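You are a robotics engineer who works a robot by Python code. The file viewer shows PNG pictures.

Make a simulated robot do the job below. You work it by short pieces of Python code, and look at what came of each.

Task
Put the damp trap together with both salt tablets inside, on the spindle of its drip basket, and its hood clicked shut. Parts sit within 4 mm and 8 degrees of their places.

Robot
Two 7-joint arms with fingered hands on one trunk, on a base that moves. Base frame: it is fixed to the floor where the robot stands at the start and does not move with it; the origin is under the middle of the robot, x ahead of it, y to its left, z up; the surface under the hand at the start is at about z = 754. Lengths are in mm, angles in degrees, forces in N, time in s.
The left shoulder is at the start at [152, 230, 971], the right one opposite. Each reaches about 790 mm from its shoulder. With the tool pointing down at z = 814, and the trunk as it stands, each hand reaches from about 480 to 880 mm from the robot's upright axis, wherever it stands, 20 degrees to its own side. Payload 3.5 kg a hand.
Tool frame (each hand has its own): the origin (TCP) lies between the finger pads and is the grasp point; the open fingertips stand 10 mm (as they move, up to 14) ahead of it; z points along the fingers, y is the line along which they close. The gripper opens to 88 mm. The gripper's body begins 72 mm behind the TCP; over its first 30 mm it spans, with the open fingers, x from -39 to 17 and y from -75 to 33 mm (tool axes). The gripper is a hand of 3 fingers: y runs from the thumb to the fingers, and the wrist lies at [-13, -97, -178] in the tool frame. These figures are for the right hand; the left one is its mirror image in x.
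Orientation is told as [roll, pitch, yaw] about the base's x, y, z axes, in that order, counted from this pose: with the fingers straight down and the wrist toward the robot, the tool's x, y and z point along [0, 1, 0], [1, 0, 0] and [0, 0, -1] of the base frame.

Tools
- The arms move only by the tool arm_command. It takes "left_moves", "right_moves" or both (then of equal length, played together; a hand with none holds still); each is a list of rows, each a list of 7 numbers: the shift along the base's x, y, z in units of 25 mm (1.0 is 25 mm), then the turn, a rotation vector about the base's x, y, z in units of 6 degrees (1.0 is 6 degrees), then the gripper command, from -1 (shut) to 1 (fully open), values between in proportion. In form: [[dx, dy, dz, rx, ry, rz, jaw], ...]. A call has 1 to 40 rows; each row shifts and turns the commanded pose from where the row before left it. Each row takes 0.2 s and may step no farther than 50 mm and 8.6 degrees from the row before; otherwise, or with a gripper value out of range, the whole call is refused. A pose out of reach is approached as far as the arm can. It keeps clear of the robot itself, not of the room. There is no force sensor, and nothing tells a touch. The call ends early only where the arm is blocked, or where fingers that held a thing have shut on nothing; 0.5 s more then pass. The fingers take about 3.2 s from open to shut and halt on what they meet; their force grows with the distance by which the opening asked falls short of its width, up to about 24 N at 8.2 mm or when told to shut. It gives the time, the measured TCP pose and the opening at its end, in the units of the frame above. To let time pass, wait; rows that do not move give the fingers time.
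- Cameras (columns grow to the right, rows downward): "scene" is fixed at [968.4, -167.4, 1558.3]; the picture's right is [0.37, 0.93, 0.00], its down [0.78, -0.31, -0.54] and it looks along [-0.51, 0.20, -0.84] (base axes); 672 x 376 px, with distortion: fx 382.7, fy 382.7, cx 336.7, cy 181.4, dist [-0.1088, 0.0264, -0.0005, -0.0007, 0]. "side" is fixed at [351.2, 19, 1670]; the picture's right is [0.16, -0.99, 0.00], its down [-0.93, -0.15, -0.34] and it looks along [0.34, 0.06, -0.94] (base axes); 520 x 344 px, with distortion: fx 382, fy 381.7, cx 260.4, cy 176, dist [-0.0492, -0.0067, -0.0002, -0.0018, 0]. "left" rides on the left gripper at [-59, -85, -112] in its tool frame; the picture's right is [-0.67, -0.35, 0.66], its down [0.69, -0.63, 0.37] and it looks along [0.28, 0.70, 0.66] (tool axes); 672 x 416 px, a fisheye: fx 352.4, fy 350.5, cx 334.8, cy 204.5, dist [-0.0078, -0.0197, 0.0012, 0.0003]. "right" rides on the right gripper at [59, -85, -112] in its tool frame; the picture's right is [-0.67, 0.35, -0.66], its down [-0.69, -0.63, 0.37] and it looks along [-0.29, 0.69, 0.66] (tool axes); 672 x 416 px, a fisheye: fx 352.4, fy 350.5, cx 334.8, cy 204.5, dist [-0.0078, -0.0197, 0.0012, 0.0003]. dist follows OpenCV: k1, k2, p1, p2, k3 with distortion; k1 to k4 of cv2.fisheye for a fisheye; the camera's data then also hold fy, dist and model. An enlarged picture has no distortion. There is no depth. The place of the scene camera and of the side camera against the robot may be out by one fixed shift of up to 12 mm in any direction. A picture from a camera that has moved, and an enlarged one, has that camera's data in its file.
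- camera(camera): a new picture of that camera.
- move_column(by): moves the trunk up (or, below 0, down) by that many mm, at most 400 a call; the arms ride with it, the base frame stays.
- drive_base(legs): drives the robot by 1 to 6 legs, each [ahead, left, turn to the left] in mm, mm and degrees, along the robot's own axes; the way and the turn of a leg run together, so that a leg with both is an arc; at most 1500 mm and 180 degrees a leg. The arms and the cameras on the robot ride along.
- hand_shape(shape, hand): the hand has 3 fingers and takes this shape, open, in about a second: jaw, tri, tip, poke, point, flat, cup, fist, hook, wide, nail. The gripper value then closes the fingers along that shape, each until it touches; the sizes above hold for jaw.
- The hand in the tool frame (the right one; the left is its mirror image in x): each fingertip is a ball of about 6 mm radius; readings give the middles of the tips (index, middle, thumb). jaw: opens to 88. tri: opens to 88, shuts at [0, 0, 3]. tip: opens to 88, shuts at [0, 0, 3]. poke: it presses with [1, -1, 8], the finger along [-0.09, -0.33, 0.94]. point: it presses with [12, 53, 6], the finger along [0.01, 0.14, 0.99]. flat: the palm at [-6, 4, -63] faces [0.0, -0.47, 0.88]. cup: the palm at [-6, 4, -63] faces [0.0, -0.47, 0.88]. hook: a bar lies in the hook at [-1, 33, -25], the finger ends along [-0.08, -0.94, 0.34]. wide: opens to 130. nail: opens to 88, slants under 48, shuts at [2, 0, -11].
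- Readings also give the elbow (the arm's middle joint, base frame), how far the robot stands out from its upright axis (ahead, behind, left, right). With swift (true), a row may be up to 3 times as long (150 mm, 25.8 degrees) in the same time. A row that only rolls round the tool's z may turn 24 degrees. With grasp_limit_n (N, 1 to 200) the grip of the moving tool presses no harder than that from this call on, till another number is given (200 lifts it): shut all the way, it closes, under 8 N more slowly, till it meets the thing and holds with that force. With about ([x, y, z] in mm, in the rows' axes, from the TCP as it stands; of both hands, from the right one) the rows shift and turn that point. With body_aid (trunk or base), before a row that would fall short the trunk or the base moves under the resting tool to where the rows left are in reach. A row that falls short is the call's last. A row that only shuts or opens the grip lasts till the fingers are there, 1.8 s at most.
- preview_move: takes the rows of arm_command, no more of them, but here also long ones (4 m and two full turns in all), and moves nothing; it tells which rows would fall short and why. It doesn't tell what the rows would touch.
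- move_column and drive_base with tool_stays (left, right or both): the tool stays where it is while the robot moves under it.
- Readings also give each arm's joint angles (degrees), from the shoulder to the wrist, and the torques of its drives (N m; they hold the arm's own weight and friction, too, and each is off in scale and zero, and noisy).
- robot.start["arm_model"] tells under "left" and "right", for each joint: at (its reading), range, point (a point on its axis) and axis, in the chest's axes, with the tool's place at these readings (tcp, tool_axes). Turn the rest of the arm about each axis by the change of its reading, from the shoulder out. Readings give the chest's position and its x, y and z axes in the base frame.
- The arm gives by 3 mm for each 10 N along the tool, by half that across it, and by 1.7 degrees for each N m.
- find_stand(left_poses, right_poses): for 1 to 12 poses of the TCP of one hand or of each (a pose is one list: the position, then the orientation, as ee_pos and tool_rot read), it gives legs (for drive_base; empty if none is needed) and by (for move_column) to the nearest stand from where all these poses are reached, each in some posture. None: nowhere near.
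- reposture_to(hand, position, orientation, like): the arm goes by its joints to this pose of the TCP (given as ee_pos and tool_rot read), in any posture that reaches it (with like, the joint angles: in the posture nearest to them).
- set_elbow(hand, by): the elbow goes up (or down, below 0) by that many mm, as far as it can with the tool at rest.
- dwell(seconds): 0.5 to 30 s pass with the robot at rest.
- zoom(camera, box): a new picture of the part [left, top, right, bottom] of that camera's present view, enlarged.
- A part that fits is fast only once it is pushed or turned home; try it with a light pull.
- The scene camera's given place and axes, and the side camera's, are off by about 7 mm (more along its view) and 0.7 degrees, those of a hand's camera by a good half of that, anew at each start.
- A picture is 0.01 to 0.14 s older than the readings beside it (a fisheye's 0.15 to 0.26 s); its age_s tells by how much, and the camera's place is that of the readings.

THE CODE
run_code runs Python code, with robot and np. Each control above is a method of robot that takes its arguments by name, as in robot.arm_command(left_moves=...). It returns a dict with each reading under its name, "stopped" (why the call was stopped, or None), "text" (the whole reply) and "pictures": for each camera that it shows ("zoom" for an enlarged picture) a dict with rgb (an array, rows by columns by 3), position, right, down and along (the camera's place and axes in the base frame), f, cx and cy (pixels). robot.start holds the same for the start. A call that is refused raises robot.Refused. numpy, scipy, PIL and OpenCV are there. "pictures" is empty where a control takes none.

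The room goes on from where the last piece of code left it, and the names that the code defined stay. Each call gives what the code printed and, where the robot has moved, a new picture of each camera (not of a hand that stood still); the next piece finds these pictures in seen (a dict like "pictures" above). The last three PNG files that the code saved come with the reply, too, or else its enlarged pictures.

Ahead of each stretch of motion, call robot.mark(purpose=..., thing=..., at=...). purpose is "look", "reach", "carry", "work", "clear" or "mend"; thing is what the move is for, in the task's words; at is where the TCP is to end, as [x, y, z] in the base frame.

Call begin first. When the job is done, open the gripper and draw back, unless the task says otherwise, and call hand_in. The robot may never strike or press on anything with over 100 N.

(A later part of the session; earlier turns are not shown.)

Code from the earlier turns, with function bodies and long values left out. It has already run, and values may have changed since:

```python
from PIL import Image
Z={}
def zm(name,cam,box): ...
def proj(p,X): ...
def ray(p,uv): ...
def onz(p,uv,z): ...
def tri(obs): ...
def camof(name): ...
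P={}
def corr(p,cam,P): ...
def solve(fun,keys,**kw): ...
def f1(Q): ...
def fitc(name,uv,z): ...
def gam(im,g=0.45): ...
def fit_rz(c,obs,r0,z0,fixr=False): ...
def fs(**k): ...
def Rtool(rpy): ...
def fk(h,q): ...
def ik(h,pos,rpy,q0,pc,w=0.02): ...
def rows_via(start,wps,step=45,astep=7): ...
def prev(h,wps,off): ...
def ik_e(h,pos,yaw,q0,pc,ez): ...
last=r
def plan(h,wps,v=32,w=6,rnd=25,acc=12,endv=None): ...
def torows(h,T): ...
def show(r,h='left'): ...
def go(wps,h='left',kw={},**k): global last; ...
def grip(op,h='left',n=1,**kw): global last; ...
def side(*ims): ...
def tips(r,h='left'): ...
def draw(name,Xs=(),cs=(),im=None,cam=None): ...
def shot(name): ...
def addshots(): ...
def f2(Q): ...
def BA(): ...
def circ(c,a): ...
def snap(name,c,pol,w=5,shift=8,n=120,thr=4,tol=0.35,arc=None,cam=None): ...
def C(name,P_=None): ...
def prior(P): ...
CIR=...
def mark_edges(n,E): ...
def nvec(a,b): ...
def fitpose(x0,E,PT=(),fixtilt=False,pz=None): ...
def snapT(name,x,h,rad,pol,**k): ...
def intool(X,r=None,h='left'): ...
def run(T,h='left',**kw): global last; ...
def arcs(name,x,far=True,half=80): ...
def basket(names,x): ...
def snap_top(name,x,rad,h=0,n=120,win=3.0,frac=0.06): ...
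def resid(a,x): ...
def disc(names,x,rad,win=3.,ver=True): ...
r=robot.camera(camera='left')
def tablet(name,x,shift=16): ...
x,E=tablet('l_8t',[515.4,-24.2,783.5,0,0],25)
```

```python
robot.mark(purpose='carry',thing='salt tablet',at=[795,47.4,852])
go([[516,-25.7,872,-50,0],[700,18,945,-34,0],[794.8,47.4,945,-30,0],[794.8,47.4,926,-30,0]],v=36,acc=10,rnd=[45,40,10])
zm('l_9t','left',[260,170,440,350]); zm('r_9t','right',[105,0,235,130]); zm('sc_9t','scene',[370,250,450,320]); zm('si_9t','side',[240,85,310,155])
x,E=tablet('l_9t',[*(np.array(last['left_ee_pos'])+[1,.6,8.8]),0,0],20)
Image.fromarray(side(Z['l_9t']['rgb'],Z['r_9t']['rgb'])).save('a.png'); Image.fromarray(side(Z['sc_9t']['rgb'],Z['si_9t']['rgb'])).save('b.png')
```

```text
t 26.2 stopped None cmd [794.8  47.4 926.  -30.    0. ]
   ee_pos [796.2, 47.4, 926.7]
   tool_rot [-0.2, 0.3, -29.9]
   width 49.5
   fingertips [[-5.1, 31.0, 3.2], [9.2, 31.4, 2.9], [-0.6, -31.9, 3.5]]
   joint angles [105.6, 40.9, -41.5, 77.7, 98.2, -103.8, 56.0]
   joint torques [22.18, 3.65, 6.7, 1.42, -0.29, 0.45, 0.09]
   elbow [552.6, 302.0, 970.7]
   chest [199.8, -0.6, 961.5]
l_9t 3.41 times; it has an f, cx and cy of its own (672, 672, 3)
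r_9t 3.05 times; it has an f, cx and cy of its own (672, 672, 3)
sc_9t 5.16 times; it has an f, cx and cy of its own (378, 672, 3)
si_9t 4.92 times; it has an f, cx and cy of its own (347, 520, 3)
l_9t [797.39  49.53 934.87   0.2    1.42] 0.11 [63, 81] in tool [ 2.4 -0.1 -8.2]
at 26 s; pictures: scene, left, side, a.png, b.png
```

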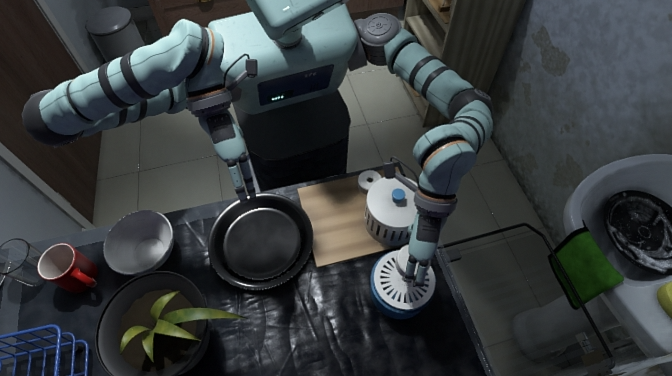

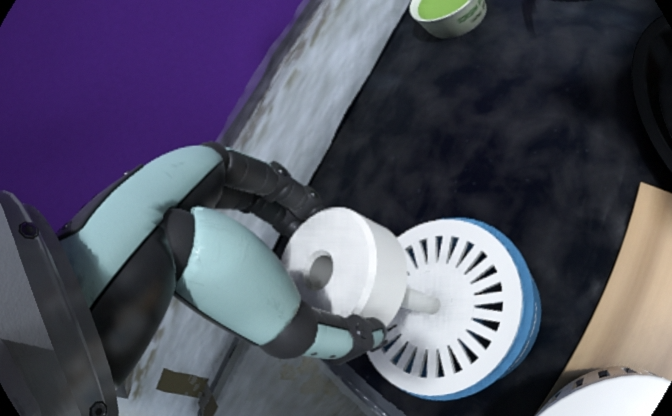

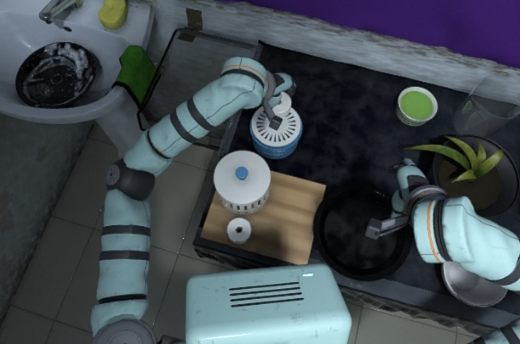

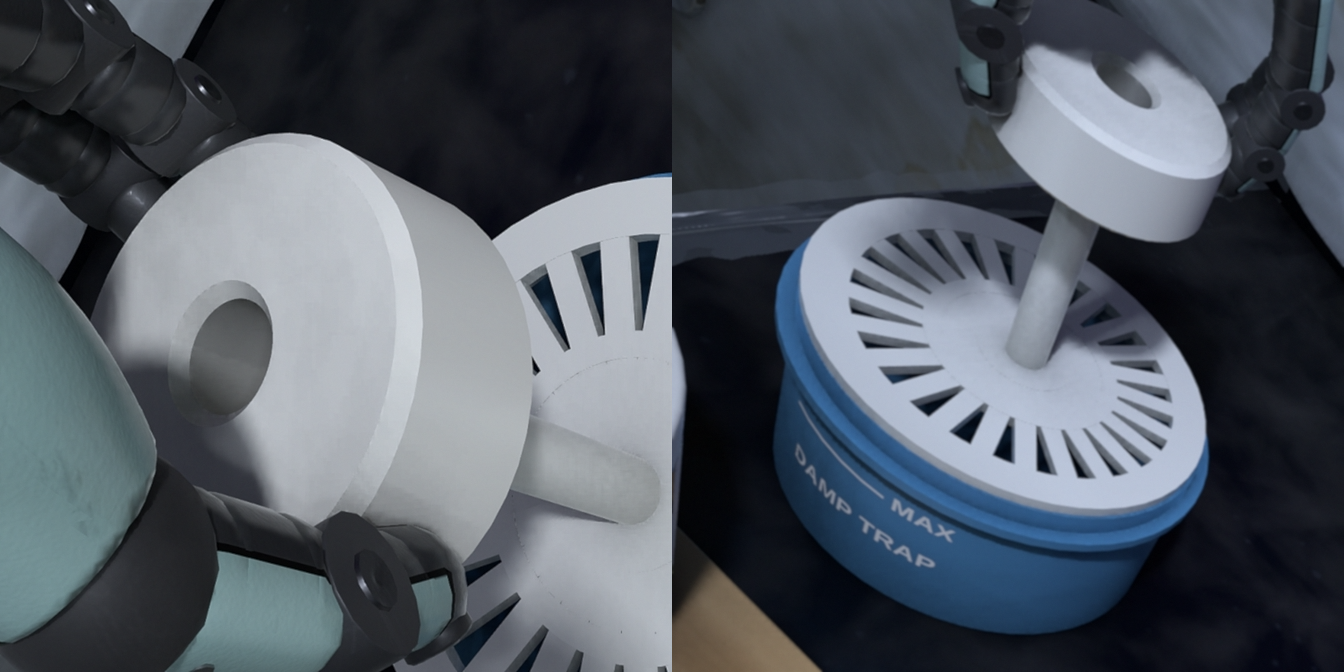

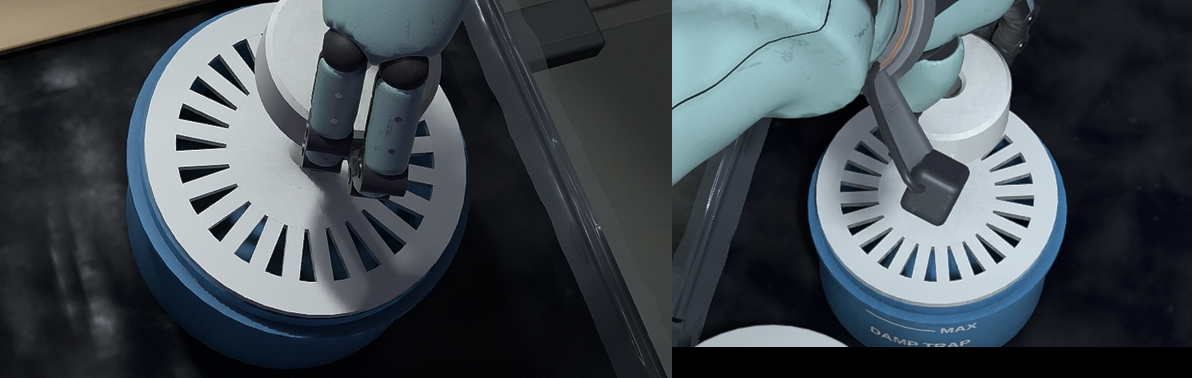

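```python
zm('l_9a','left',[275,160,535,416])
xt_,E=tablet('l_9a',x,6)
xb,Eb=disc(('l_9a',),[796,49,835,0,0],P['br'],ver=False)
def offs(xt_,xb):
    tip=xb[:3]+69.7*nvec(*xb[3:]); bot=xt_[:3]-24*nvec(*xt_[3:]); print('tip',tip.round(1),'hole bottom',bot.round(1),'to move',(tip-bot).round(1))
offs(xt_,xb)
xt2,E=tablet('r_9t',x,10); xb2,_=disc(('r_9t',),[795,49,835,0,0],P['br'],ver=False); offs(xt2,xb2)
print(fitpose([*xt2[:3],0.2,1.4],E,fixtilt=True))
```

```text
l_9a 1.98 times; it has an f, cx and cy of its own (672, 672, 3)
l_9a [797.57  49.48 934.81   0.13   1.38] 0.12 [62, 74] in tool [ 2.5  0.1 -8.1]
[796.1   48.58 831.53  -0.01   0.11] 0.11 [92]
tip [796.1  48.7 901.2] hole bottom [797.5  48.9 910.8] to move [-1.4 -0.2 -9.6]
r_9t [785.59  44.74 945.58   1.21  -0.61] 0.27 [50, 53] in tool [ -7.7  -8.  -18.8]
[794.27  48.89 834.33  -0.05  -0.01] 0.05 [105]
tip [794.2  48.9 904. ] hole bottom [785.1  45.  921.6] to move [  9.1   3.9 -17.6]
(array([786.11,  44.42, 945.31,   0.2 ,   1.4 ]), 0.41)
at 26 s; pictures: 168_zoom.png
```

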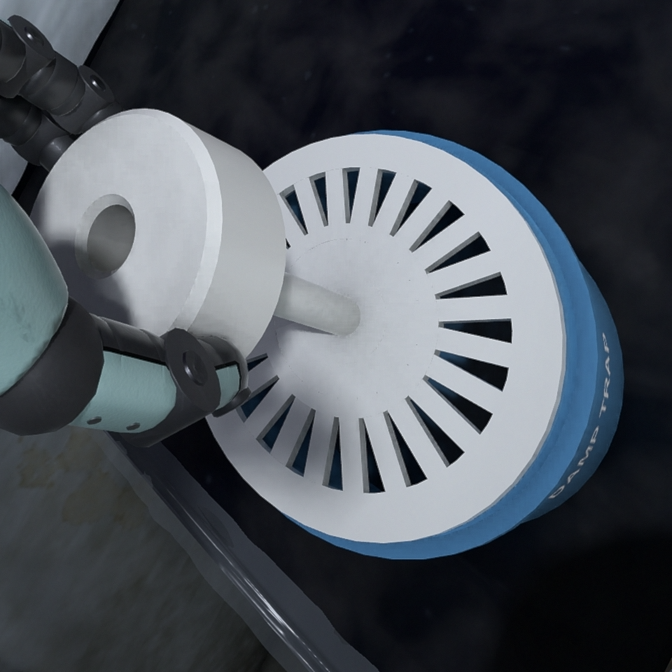

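```python
last=robot.dwell(seconds=0.5); show(last)
zm('l_9a','left',[275,160,535,416])
xt_,E=tablet('l_9a',x,6)
xb,Eb=disc(('l_9a',),[796,49,834,0,0],P['br'],ver=False); offs(xt_,xb)
zm('r_9t','right',[140,0,220,65]); zm('si_9t','side',[255,80,310,135])
Image.fromarray(side(draw('r_9t',[],[(794.2,48.9,935,29),(794.2,48.9,935,7.1)]),draw('si_9t',[],[(793.9,50,936.5,29),(793.9,50,936.5,7.1)]))).save('a.png')
```

```text
t 26.7 stopped None cmd [794.8  47.4 926.  -30.    0. ]
   ee_pos [796.2, 47.4, 926.8]
   tool_rot [-0.2, 0.3, -29.9]
   width 49.5
   fingertips [[-5.1, 31.0, 3.2], [9.2, 31.4, 2.9], [-0.6, -31.9, 3.5]]
   joint angles [105.6, 40.9, -41.5, 77.7, 98.1, -103.8, 56.0]
   joint torques [22.43, 3.29, 6.75, 1.08, -0.2, 0.39, 0.08]
   elbow [552.6, 302.0, 970.7]
   chest [199.8, -0.6, 961.5]
l_9a 1.98 times; it has an f, cx and cy of its own (672, 672, 3)
l_9a [797.43  49.4  935.08   0.18   1.45] 0.12 [59, 73] in tool [ 2.3  0.  -8.3]
[795.98  48.97 834.95  -0.33  -0.03] 0.08 [90]
tip [795.6  48.9 904.6] hole bottom [797.4  48.8 911.1] to move [-1.8  0.1 -6.4]
r_9t 5.15 times; it has an f, cx and cy of its own (672, 672, 3)
si_9t 6.25 times; it has an f, cx and cy of its own (347, 520, 3)
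at 27 s; pictures: scene, side, a.png
```

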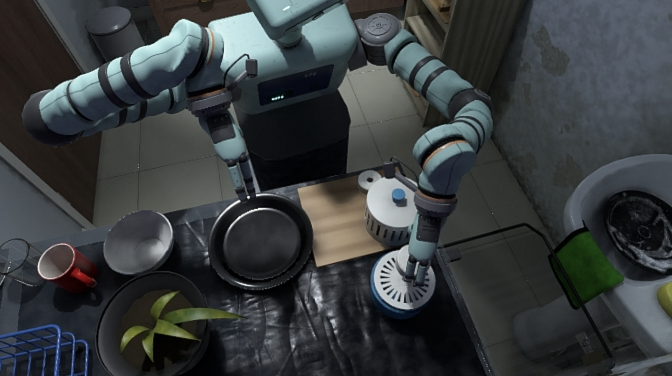

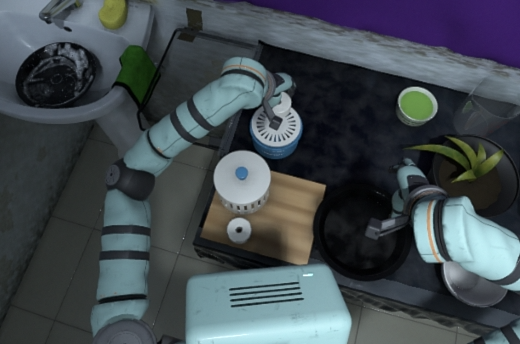

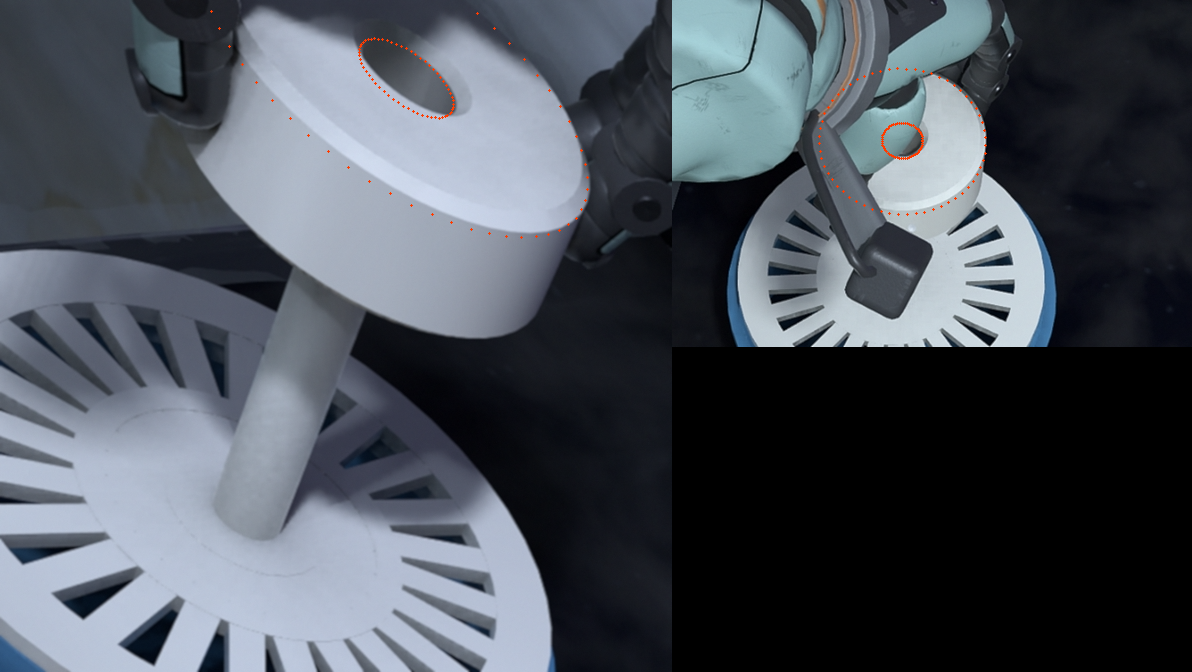

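```python
zs=[923,919,914,908,900,890,879,868,859,853,850.2]
run(np.array([[793.7,47.4,z,-30,0] for z in zs]))
zm('l_10a','left',[250,150,520,416]); zm('r_10t','right',[100,0,230,130]); zm('sc_10t','scene',[360,240,450,325]); zm('si_10t','side',[240,92,310,165])
xt_,E=tablet('l_10a',[*(np.array(last['left_ee_pos'])+[1,1.5,8.5]),0,0],14)
xb,Eb=disc(('l_10a',),[796,49,834.5,0,0],P['br'],ver=False); print(xt_[:3]-xb[:3])
disc(('sc_10t','si_10t'),[794,50,836.3,0,0],P['br'])
Image.fromarray(side(Z['l_10a']['rgb'],Z['r_10t']['rgb'])).save('a.png')
```

```text
t 29.2 stopped None cmd [793.7  47.4 850.2 -30.    0. ]
   ee_pos [793.0, 47.7, 850.8]
   tool_rot [-0.2, 0.4, -30.0]
   width 50.2
   fingertips [[-5.1, 31.0, 3.2], [8.8, 31.6, 2.9], [0.4, -31.7, 2.3]]
   joint angles [96.4, 40.8, -42.8, 83.5, 89.8, -96.5, 55.1]
   joint torques [21.4, 3.74, 7.25, 1.78, -0.25, 0.42, 0.05]
   elbow [545.4, 313.8, 922.5]
   chest [199.7, -0.6, 961.5]
l_10a 1.96 times; it has an f, cx and cy of its own (672, 672, 3)
r_10t 2.98 times; it has an f, cx and cy of its own (672, 672, 3)
sc_10t 4.26 times; it has an f, cx and cy of its own (378, 672, 3)
si_10t 4.72 times; it has an f, cx and cy of its own (347, 520, 3)
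l_10a [793.55  47.4  860.45  -0.7   -0.12] 0.09 [58, 63] in tool [-0.   0.6 -9.7]
[794.22  47.39 833.93  -0.05   0.12] 0.16 [89]
[-0.67  0.01 26.52]
[793.12  49.52 836.3   -0.19   0.01] 0.16 [59, 61]
   sc_10t (array([793.14,  49.57, 836.3 ,  -0.19,   0.01]), 0.09) (array([792.94,  49.78, 835.54,   0.22,  -0.19]), 0.07)
   si_10t (array([793.08,  49.47, 836.3 ,  -0.19,   0.01]), 0.18) (array([793.56,  49.39, 835.  ,  -0.01,   0.62]), 0.15)
at 29 s; pictures: scene, left, side, a.png
```

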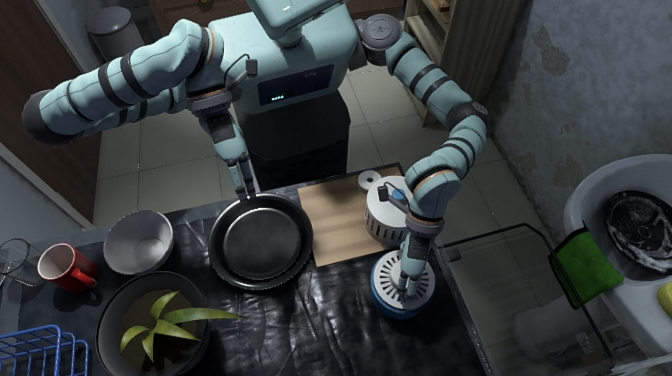

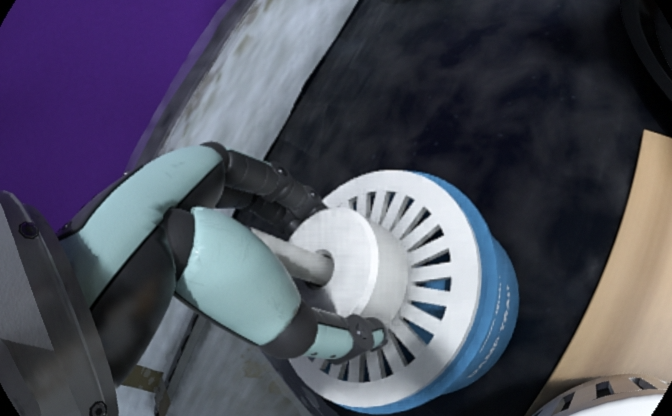

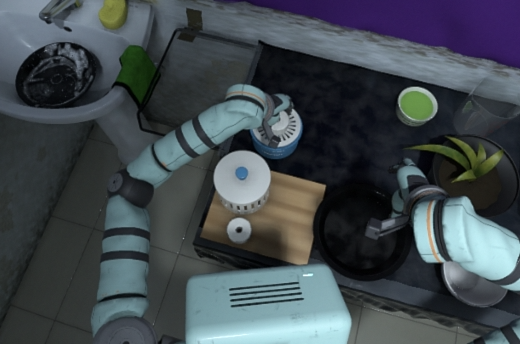

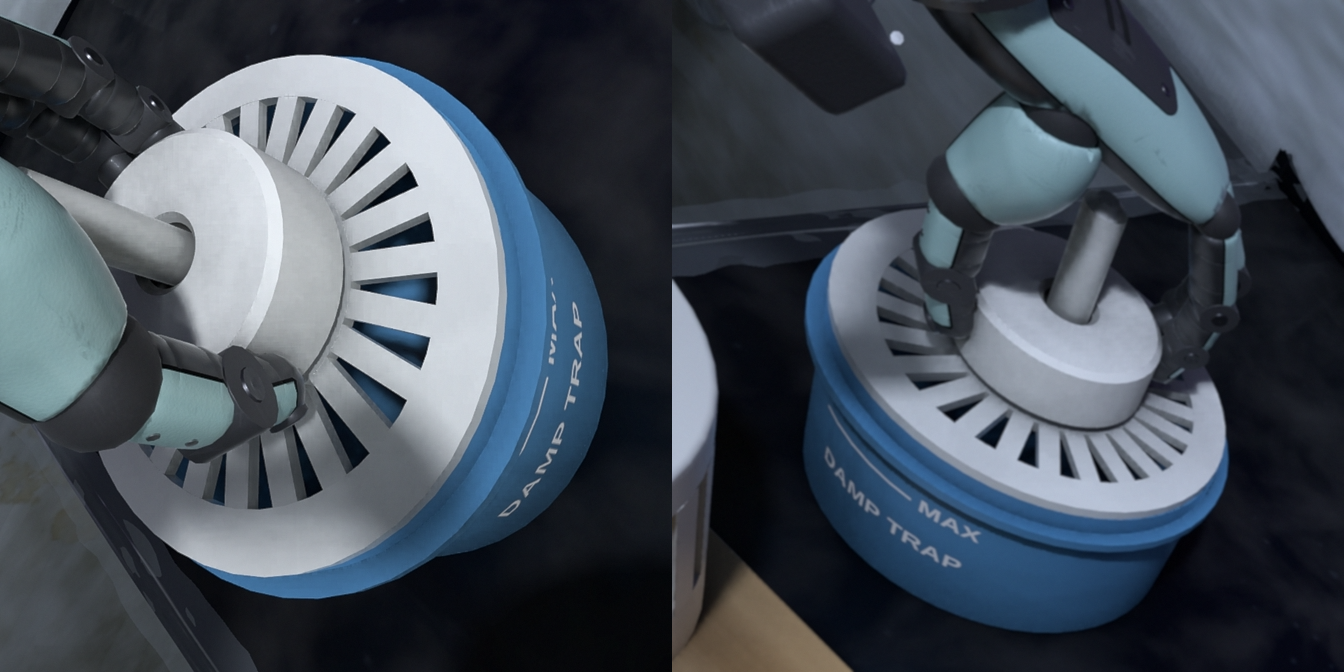

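```python
robot.mark(purpose='clear',thing='salt tablet',at=[794,47,930])
grip(76)
robot.mark(purpose='reach',thing='second salt tablet',at=[533,94,778])
T=plan('left',[[793.7,47.4,950,-30,76],[533.5,93,935,-70,76],[533.5,93,824,-70,76]],v=40,rnd=[25,45])
run(np.vstack([T,T[-1]]))
zm('l_11t','left',[300,200,480,380]); zm('sc_11h','scene',[330,110,450,230])
x,E=tablet('l_11t',[533.1,94.4,787.5,0,0],16)
```

```text
t 30.6 stopped None cmd [793.7  47.4 850.2 -30.   76. ]
   ee_pos [792.8, 47.7, 850.4]
   tool_rot [-0.2, 0.2, -30.0]
   width 75.6
   fingertips [[-4.8, 44.4, 3.2], [8.6, 43.2, 3.1], [-0.3, -45.0, 2.3]]
   joint angles [96.4, 40.8, -42.8, 83.6, 89.7, -96.5, 55.1]
   joint torques [20.98, 3.32, 6.74, 1.4, -0.16, 0.3, 0.03]
   elbow [545.4, 313.8, 922.5]
   chest [199.6, -0.6, 961.5]
t 34.7 stopped None cmd [533.5  93.  824.  -70.   76. ]
   ee_pos [533.2, 93.7, 824.7]
   tool_rot [0.1, 0.0, -69.9]
   width 75.8
   fingertips [[-4.8, 44.4, 3.2], [8.9, 44.2, 3.6], [-0.3, -45.0, 2.3]]
   joint angles [69.9, 59.6, -24.2, 138.6, 114.1, -99.3, 45.3]
   joint torques [13.37, 3.52, 5.41, 0.23, -0.08, 0.33, 0.09]
   elbow [465.5, 438.5, 866.1]
   chest [199.0, 0.4, 961.4]
l_11t 3.15 times; it has an f, cx and cy of its own (672, 672, 3)
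sc_11h 3.11 times; it has an f, cx and cy of its own (378, 672, 3)
l_11t [533.95  92.91 787.33   0.38   0.21] 0.06 [93, 120] in tool [ 0.4  1.  37.4]
at 35 s; pictures: scene, left, side, 184_zoom.png, 185_zoom.png
```

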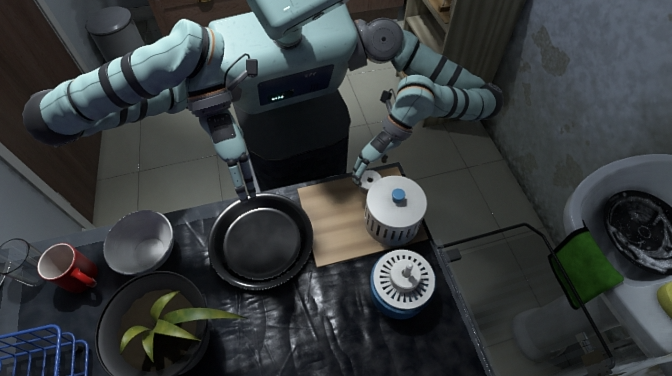

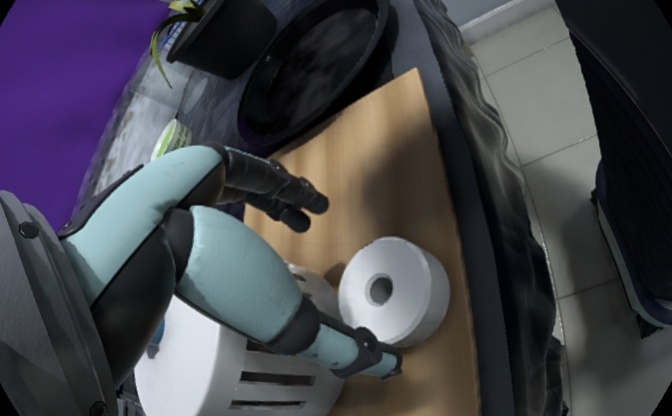

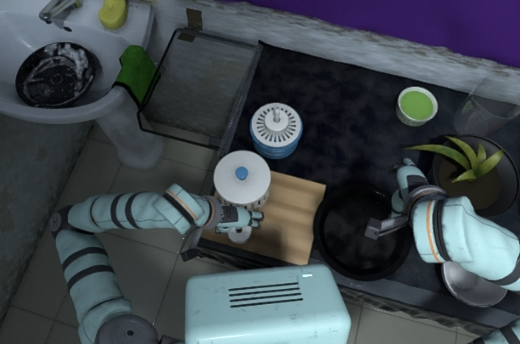

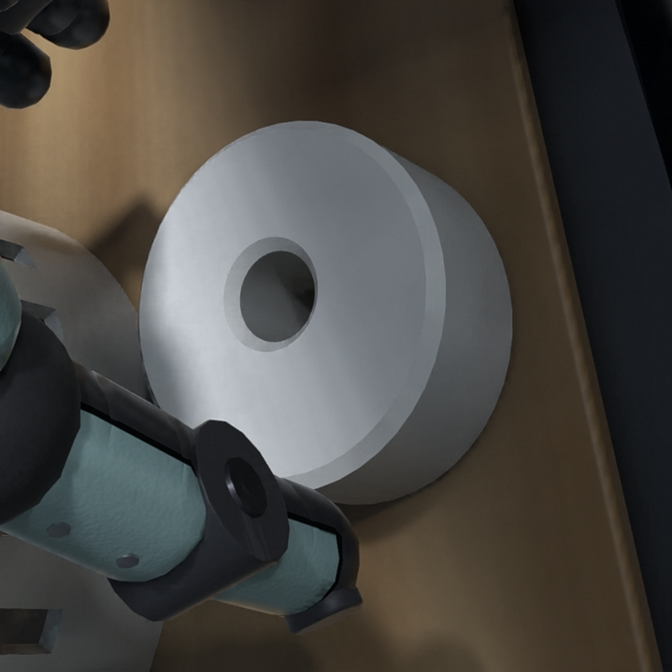

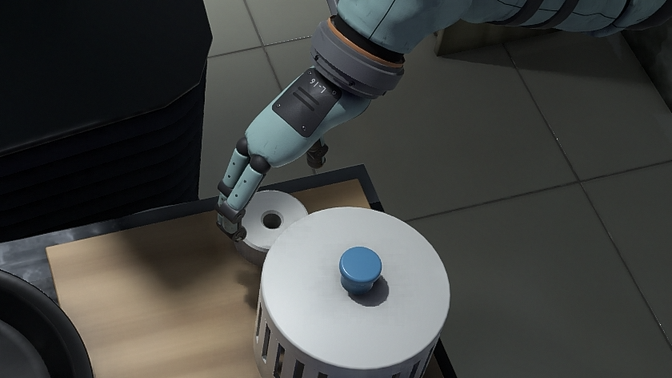

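```python
go([[534.2,92,778,-70,76]],v=18,acc=8)
grip(0,grasp_limit_n=12)
zm('l_12t','left',[260,170,440,350])
x,E=tablet('l_12t',[534,93,787.3,0,0],16)
```

```text
t 35.9 stopped None cmd [534.2  92.  778.  -70.   76. ]
   ee_pos [533.5, 90.2, 779.9]
   tool_rot [0.0, 0.0, -70.0]
   width 75.8
   fingertips [[-4.8, 44.4, 3.2], [8.9, 44.2, 3.6], [-0.3, -45.0, 2.3]]
   joint angles [61.9, 55.6, -25.7, 138.7, 105.3, -98.6, 41.3]
   joint torques [12.78, 3.69, 5.21, 0.96, -0.07, 0.36, 0.07]
   elbow [447.1, 432.3, 825.8]
   chest [198.8, 0.4, 961.4]
t 37.8 stopped None cmd [534.2  92.  778.  -70.    0. ]
   ee_pos [534.2, 90.5, 778.7]
   tool_rot [0.0, 0.0, -70.0]
   width 50.7
   fingertips [[-5.0, 27.0, 3.2], [8.7, 27.6, 2.3], [0.5, -35.0, 3.2]]
   joint angles [61.7, 55.7, -25.7, 138.7, 105.2, -98.5, 41.2]
   joint torques [12.22, 3.43, 5.63, 0.98, -0.1, 0.46, 0.06]
   elbow [447.3, 432.1, 826.0]
   chest [199.0, 0.3, 961.3]
l_12t 3.41 times; it has an f, cx and cy of its own (672, 672, 3)
l_12t [533.84  95.16 786.39  -0.31   0.39] 0.07 [61, 120] in tool [ 1.3 -4.5 -7.7]
at 38 s; pictures: scene, left, side, 190_zoom.png
```

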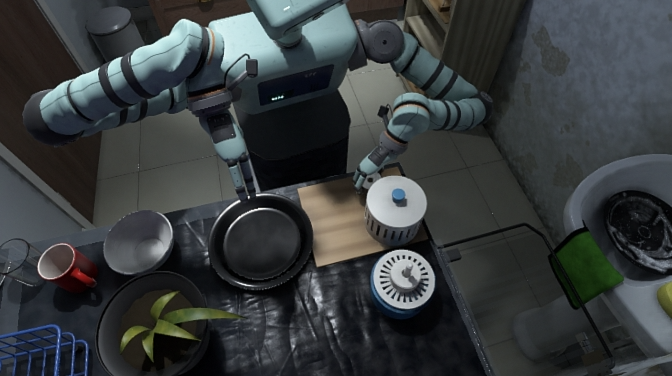

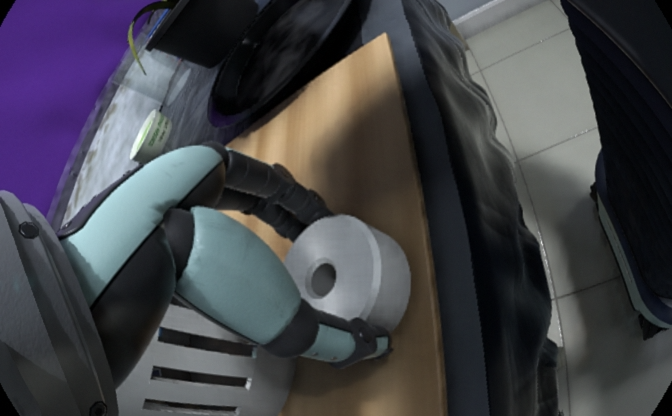

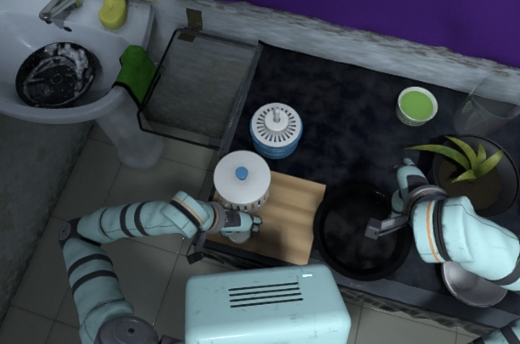

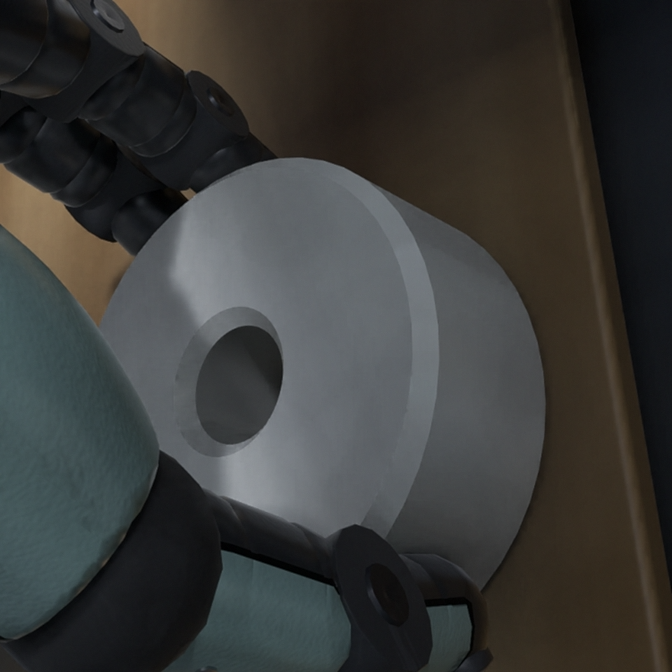

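```python
robot.mark(purpose='carry',thing='second salt tablet',at=[797.5,44.6,877])
T=plan('left',[[533,92,945,-70,0],[797,44.6,945,-30,0],[797,44.6,926,-30,0]],v=36,acc=10,rnd=[55,10])
run(np.vstack([T,T[-1]]))
zm('l_13a','left',[275,160,535,416])
xt_,E=tablet('l_13a',[*(np.array(last['left_ee_pos'])+[-3,3.4,7.7]),0,0],12)
xb,Eb=disc(('l_13a',),[795,48,834.5,0,0],P['br'],ver=False); offs(xt_,xb)
zm('r_13t','right',[140,0,220,65]); zm('si_13t','side',[255,80,310,135])
Image.fromarray(side(draw('r_13t',[],[(793.4,48.4,934.5,29),(793.4,48.4,934.5,7.1)]),draw('si_13t',[],[(793.1,49.5,936,29),(793.1,49.5,936,7.1)]))).save('a.png')
```

```text
t 42.4 stopped None cmd [797.   44.6 926.  -30.    0. ]
   ee_pos [796.4, 42.6, 926.3]
   tool_rot [0.1, -0.1, -30.1]
   width 49.7
   fingertips [[-5.8, 27.4, 4.1], [10.5, 28.6, 2.8], [0.5, -35.0, 3.2]]
   joint angles [106.0, 40.5, -41.5, 77.8, 97.7, -103.9, 56.3]
   joint torques [21.82, 3.53, 6.65, 1.25, -0.26, 0.47, 0.08]
   elbow [551.8, 296.6, 970.4]
   chest [199.3, -2.0, 959.8]
l_13a 1.98 times; it has an f, cx and cy of its own (672, 672, 3)
l_13a [794.09  48.74 934.88  -0.46  -0.13] 0.1 [57, 93] in tool [ 4.2 -5.1 -8.6]
[794.08  49.07 834.48  -0.1   -0.08] 0.07 [89]
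tip [794.   49.  904.2] hole bottom [794.3  48.8 910.9] to move [-0.3  0.2 -6.7]
r_13t 5.15 times; it has an f, cx and cy of its own (672, 672, 3)
si_13t 6.25 times; it has an f, cx and cy of its own (347, 520, 3)
at 42 s; pictures: scene, left, side, a.png
```

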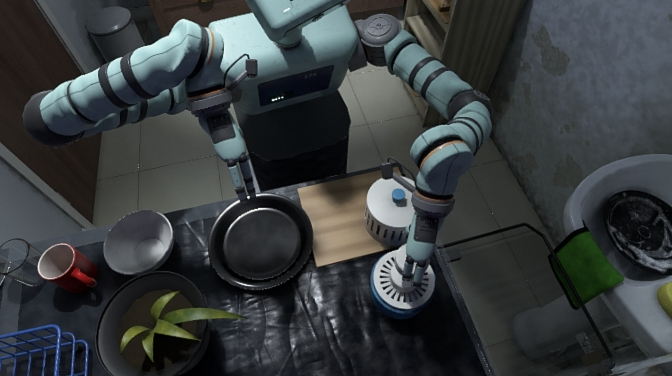

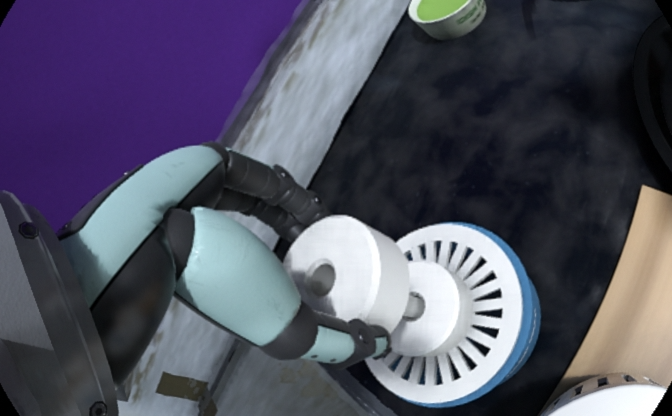

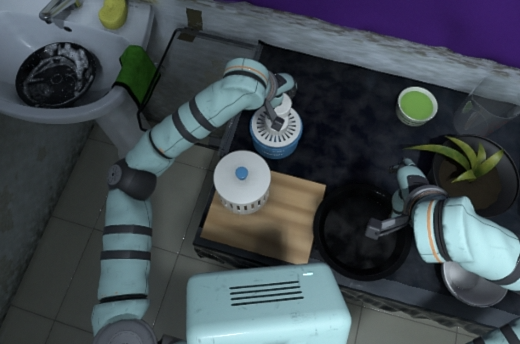

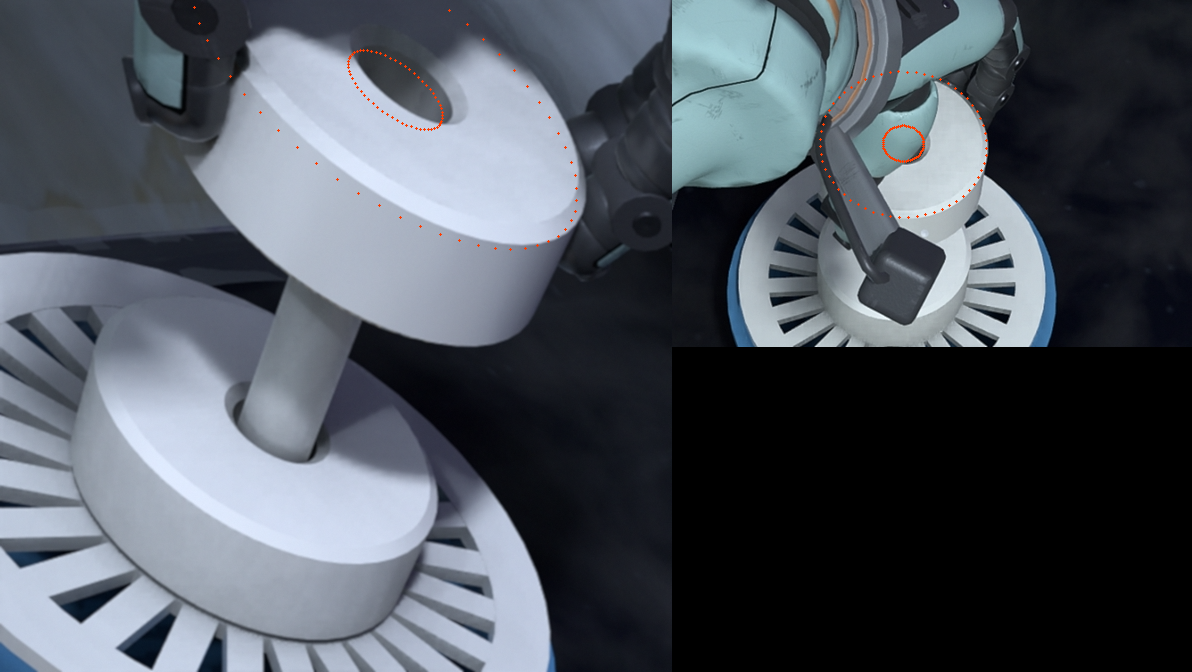

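```python
zs=[923,919,914,908,900,891,883,878,875.6]
run(np.array([[797+min(1,i/4)*.9,44.6,z,-30,0] for i,z in enumerate(zs)]))
zm('l_14a','left',[250,150,520,416]); zm('r_14t','right',[100,0,230,130]); zm('sc_14t','scene',[360,240,450,325]); zm('si_14t','side',[240,92,310,165])
xt_,E=tablet('l_14a',[*(np.array(last['left_ee_pos'])+[-3,4,8.5]),0,0],14)
xb,Eb=disc(('l_14a',),[794,49,834.5,0,0],P['br'],ver=False); print(xt_[:3]-xb[:3])
disc(('sc_14t','si_14t'),[793.3,49.5,836.3,0,0],P['br'])
Image.fromarray(side(Z['l_14a']['rgb'],Z['r_14t']['rgb'])).save('a.png')
hd=np.array([P['knx'],P['kny']])
print('hood bottom',fit_rz(hd,[('sc_h',[(330,348),(250,325)]),('l_h',[(280,603),(533,420)]),('r_h',[(450,575),(300,531)])],63.8,760,True))
print('hood top',fit_rz(hd,[('sc_h',[(207,145),(335,35),(477,155),(345,265)]),('si_h',[(128,145),(258,26),(389,148),(258,271)]),('l_h',[(51,365),(335,141),(476,260),(185,497)])],63.8,855))
print('knob cap',fit_rz(hd,[('sc_h',[(319,118),(380,118),(350,91)]),('si_h',[(227,126),(286,126),(256,98)]),('l_h',[(164,285),(261,260),(225,230)])],14,881))
print('knob foot',fit_rz(hd,[('sc_h',[(346,159),(323,145)]),('si_h',[(258,163)]),('l_h',[(225,334),(269,295)]),('r_h',[(447,327),(401,297)])],11,855))
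zm('r_14k','right',[15,35,60,85]); Image.fromarray(Z['r_14k']['rgb']).save('b.png')
```

```text
t 44.4 stopped None cmd [797.9  44.6 875.6 -30.    0. ]
   ee_pos [797.9, 43.0, 876.9]
   tool_rot [0.1, -0.1, -30.1]
   width 49.7
   fingertips [[-5.8, 27.4, 4.1], [10.5, 28.6, 2.8], [0.5, -35.0, 3.2]]
   joint angles [100.0, 40.4, -42.3, 81.2, 92.1, -98.9, 55.2]
   joint torques [21.5, 3.56, 6.94, 1.39, -0.16, 0.38, 0.1]
   elbow [551.4, 306.9, 935.8]
   chest [199.4, -2.0, 959.8]
l_14a 1.96 times; it has an f, cx and cy of its own (672, 672, 3)
r_14t 2.98 times; it has an f, cx and cy of its own (672, 672, 3)
sc_14t 4.26 times; it has an f, cx and cy of its own (378, 672, 3)
si_14t 4.72 times; it has an f, cx and cy of its own (347, 520, 3)
l_14a [795.47  47.55 885.53  -0.39  -0.46] 0.1 [66, 52] in tool [ 2.7 -4.4 -8.6]
[794.78  47.7  833.5    0.16   0.15] 0.19 [89]
[ 0.69 -0.15 52.03]
[792.86  49.53 836.47  -0.37  -0.3 ] 0.15 [69, 79]
   sc_14t (array([792.88,  49.56, 836.47,  -0.37,  -0.3 ]), 0.14) (array([793.41,  49.18, 838.02,  -0.14,   0.23]), 0.13)
   si_14t (array([792.83,  49.5 , 836.47,  -0.37,  -0.3 ]), 0.14) (array([792.48,  49.49, 837.21,  -0.33,  -0.34]), 0.14)
hood bottom (array([765.3,  63.8]), array([ 0.9,  0.9, -0.1, -0.8, -1.3,  0.5]))
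hood top (array([855.7,  63.6]), array([-0.1, -1. ,  0.6, -0.1, -0.2,  0.7,  0.1, -1. ,  0.4, -0.1,  0. ,  0.7]))
knob cap (array([881.9,  14.2]), array([-0.6,  0.4, -0.5, -0.6,  0.2,  1.1,  0.2,  0.2, -0.3]))
knob foot (array([861.7,  10.3]), array([ 1.1, -0.1,  0.1,  0.2, -0. , -0.7, -0.7]))
r_14k 3.77 times; it has an f, cx and cy of its own (672, 672, 3)
at 44 s; pictures: scene, left, side, a.png, b.png
```

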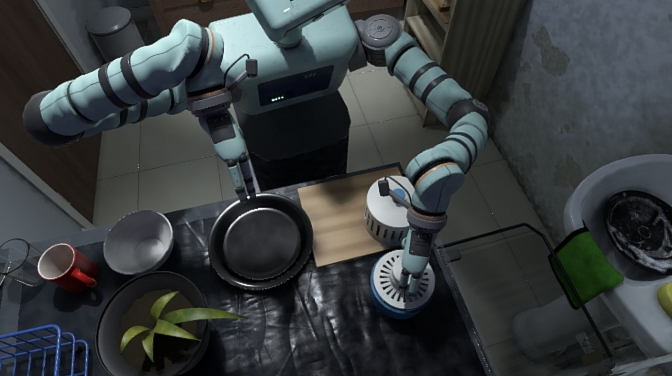

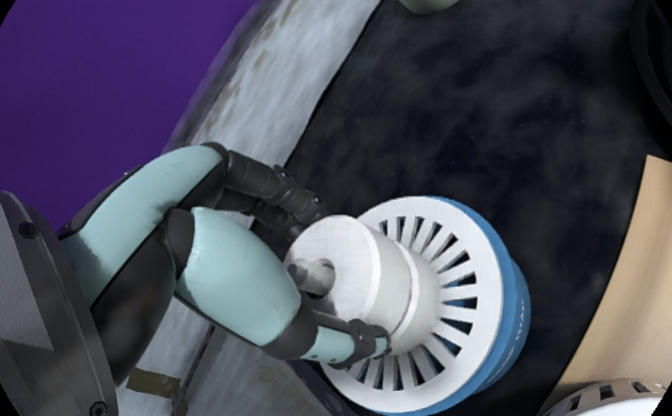

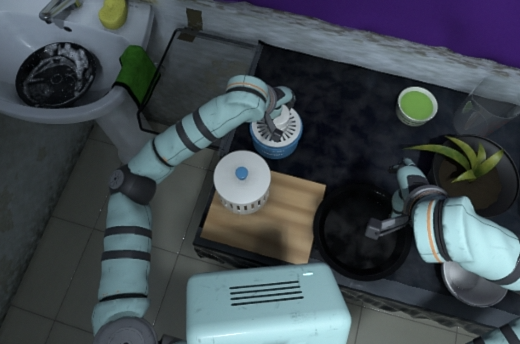

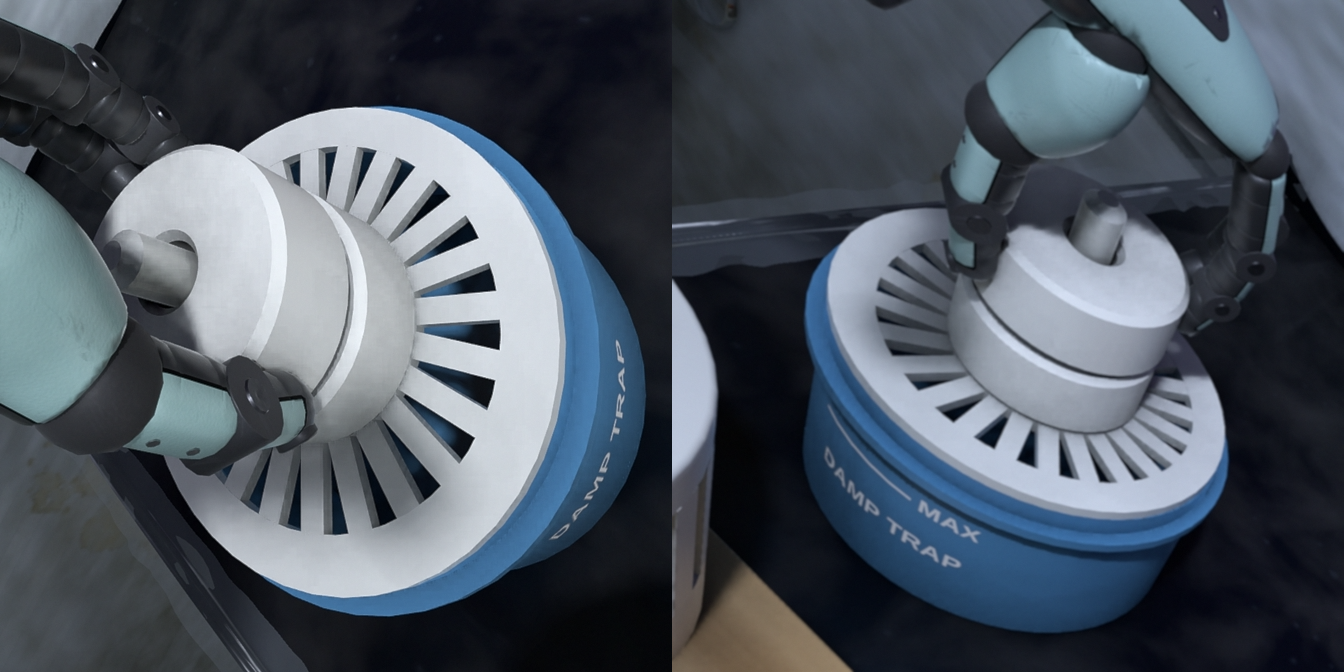

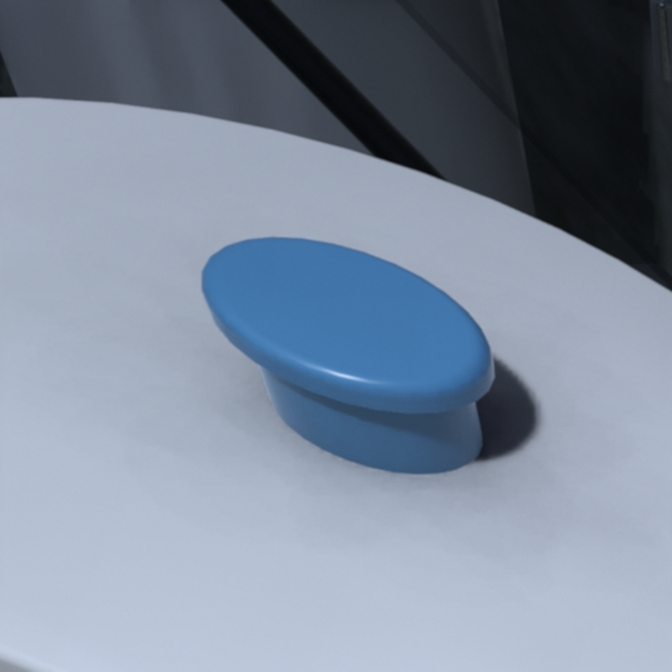

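```python
robot.mark(purpose='clear',thing='second salt tablet',at=[797,45,930])
grip(76)
robot.mark(purpose='reach',thing='hood',at=[639.6,102,871.5])
T=plan('left',[[797,45,945,-30,76],[639.8,102.5,940,-30,52],[639.8,102.5,903,-30,50]],v=36,rnd=[22,25])
run(np.vstack([T,T[-1]]))
zm('l_15k','left',[290,200,440,350]); zm('sc_15t','scene',[360,240,450,325]); zm('si_15t','side',[240,92,310,165])
disc(('sc_15t','si_15t'),[793.3,49.5,836.3,0,0],P['br'])
Image.fromarray(side(draw('l_15k',[[*hd,882.5]],[(*hd,880,14),(*hd,861,10.7),(*hd,855.7,63.6)]),Z['sc_15t']['rgb'])).save('a.png')
print(intool(Z['l_15k']['position']))
```

```text
t 45.8 stopped None cmd [797.9  44.6 875.6 -30.   76. ]
   ee_pos [797.6, 42.9, 876.4]
   tool_rot [0.1, -0.1, -30.1]
   width 76.3
   fingertips [[-4.6, 44.0, 3.9], [10.5, 44.2, 2.9], [0.4, -44.5, 2.5]]
   joint angles [99.9, 40.4, -42.3, 81.3, 92.1, -98.8, 55.2]
   joint torques [21.43, 3.37, 6.68, 1.15, -0.19, 0.31, 0.07]
   elbow [553.2, 308.6, 939.3]
   chest [199.2, -2.0, 959.8]
t 48.7 stopped None cmd [639.8 102.5 903.  -30.   50. ]
   ee_pos [639.1, 104.2, 904.6]
   tool_rot [0.1, -0.1, -30.1]
   width 49.3
   fingertips [[-5.3, 31.3, 4.0], [8.8, 31.4, 3.2], [0.2, -31.6, 3.5]]
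   joint angles [95.8, 64.3, -39.1, 122.9, 110.1, -107.1, 81.7]
   joint torques [16.14, 3.01, 6.37, -0.89, -0.29, 0.12, 0.03]
   elbow [497.7, 417.2, 968.1]
   chest [200.3, -0.5, 961.1]
l_15k 4.05 times; it has an f, cx and cy of its own (672, 672, 3)
sc_15t 4.26 times; it has an f, cx and cy of its own (378, 672, 3)
si_15t 4.72 times; it has an f, cx and cy of its own (347, 520, 3)
[792.87  49.56 836.31  -0.17  -0.15] 0.1 [120, 117]
   sc_15t (array([792.9 ,  49.61, 836.31,  -0.17,  -0.15]), 0.08) (array([792.98,  49.55, 836.56,   0.07,   0.03]), 0.07)
   si_15t (array([792.84,  49.5 , 836.31,  -0.17,  -0.15]), 0.1) (array([792.64,  49.49, 836.68,  -0.19,  -0.12]), 0.1)
[ -58.4  -85.1 -111.2]
at 49 s; pictures: scene, left, side, a.png
```

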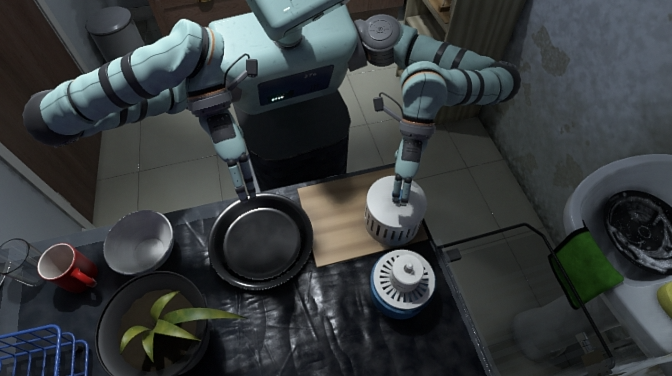

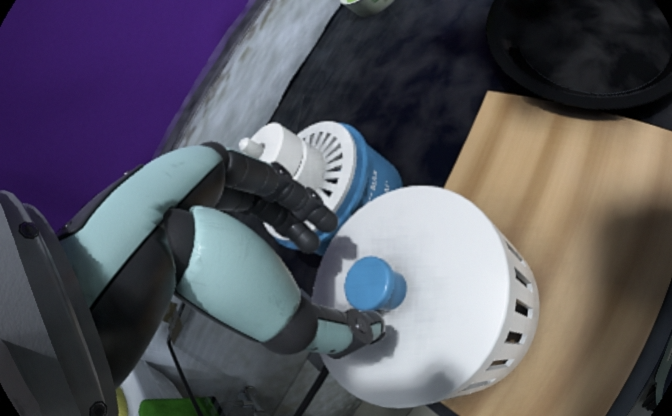

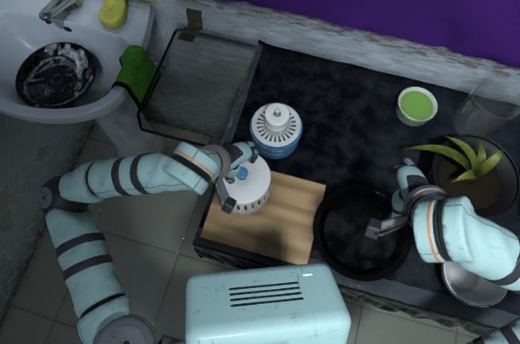

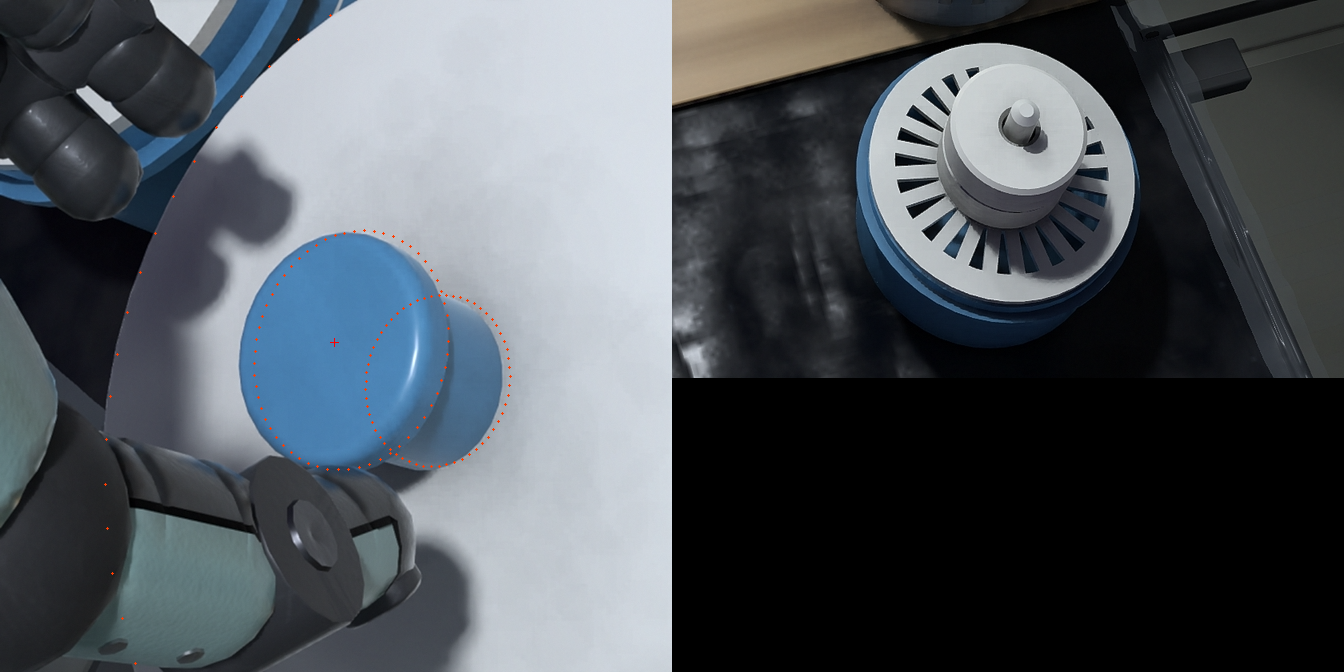

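```python
zm('l_15h','left',[300,175,545,416])
go([[640,102.2,870.8,-30,46]],v=14,acc=8)
grip(0,grasp_limit_n=22)
zm('l_16h','left',[270,140,545,416]); zm('l_16k','left',[280,190,410,320]); zm('r_16k','right',[15,20,75,90])
```

```text
l_15h 2.04 times; it has an f, cx and cy of its own (672, 672, 3)
t 50.1 stopped None cmd [640.  102.2 870.8 -30.   46. ]
   ee_pos [639.6, 102.7, 872.6]
   tool_rot [0.1, -0.1, -30.1]
   width 46.5
   fingertips [[-5.1, 29.1, 2.3], [9.3, 29.0, 3.3], [-1.0, -30.0, 2.8]]
   joint angles [90.9, 63.7, -39.7, 125.3, 104.1, -104.4, 81.0]
   joint torques [14.83, 3.62, 6.8, -0.22, -0.41, 0.25, 0.01]
   elbow [495.7, 424.3, 946.8]
   chest [200.2, -0.6, 961.2]
t 52.0 stopped None cmd [640.  102.2 870.8 -30.    0. ]
   ee_pos [639.7, 103.0, 872.1]
   tool_rot [0.1, -0.2, -30.1]
   width 15.0
   fingertips [[-5.1, 11.9, 2.7], [8.3, 13.4, 2.4], [0.2, -13.8, 2.1]]
   joint angles [90.7, 63.7, -39.6, 125.4, 104.0, -104.3, 80.9]
   joint torques [15.18, 3.52, 6.27, -0.37, -0.25, 0.12, 0.07]
   elbow [494.9, 421.9, 946.2]
   chest [200.2, -0.5, 961.1]
l_16h 1.83 times; it has an f, cx and cy of its own (672, 672, 3)
l_16k 4.89 times; it has an f, cx and cy of its own (672, 672, 3)
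r_16k 2.86 times; it has an f, cx and cy of its own (672, 672, 3)
at 52 s; pictures: scene, left, side, 217_zoom.png, 218_zoom.png, 219_zoom.png
```

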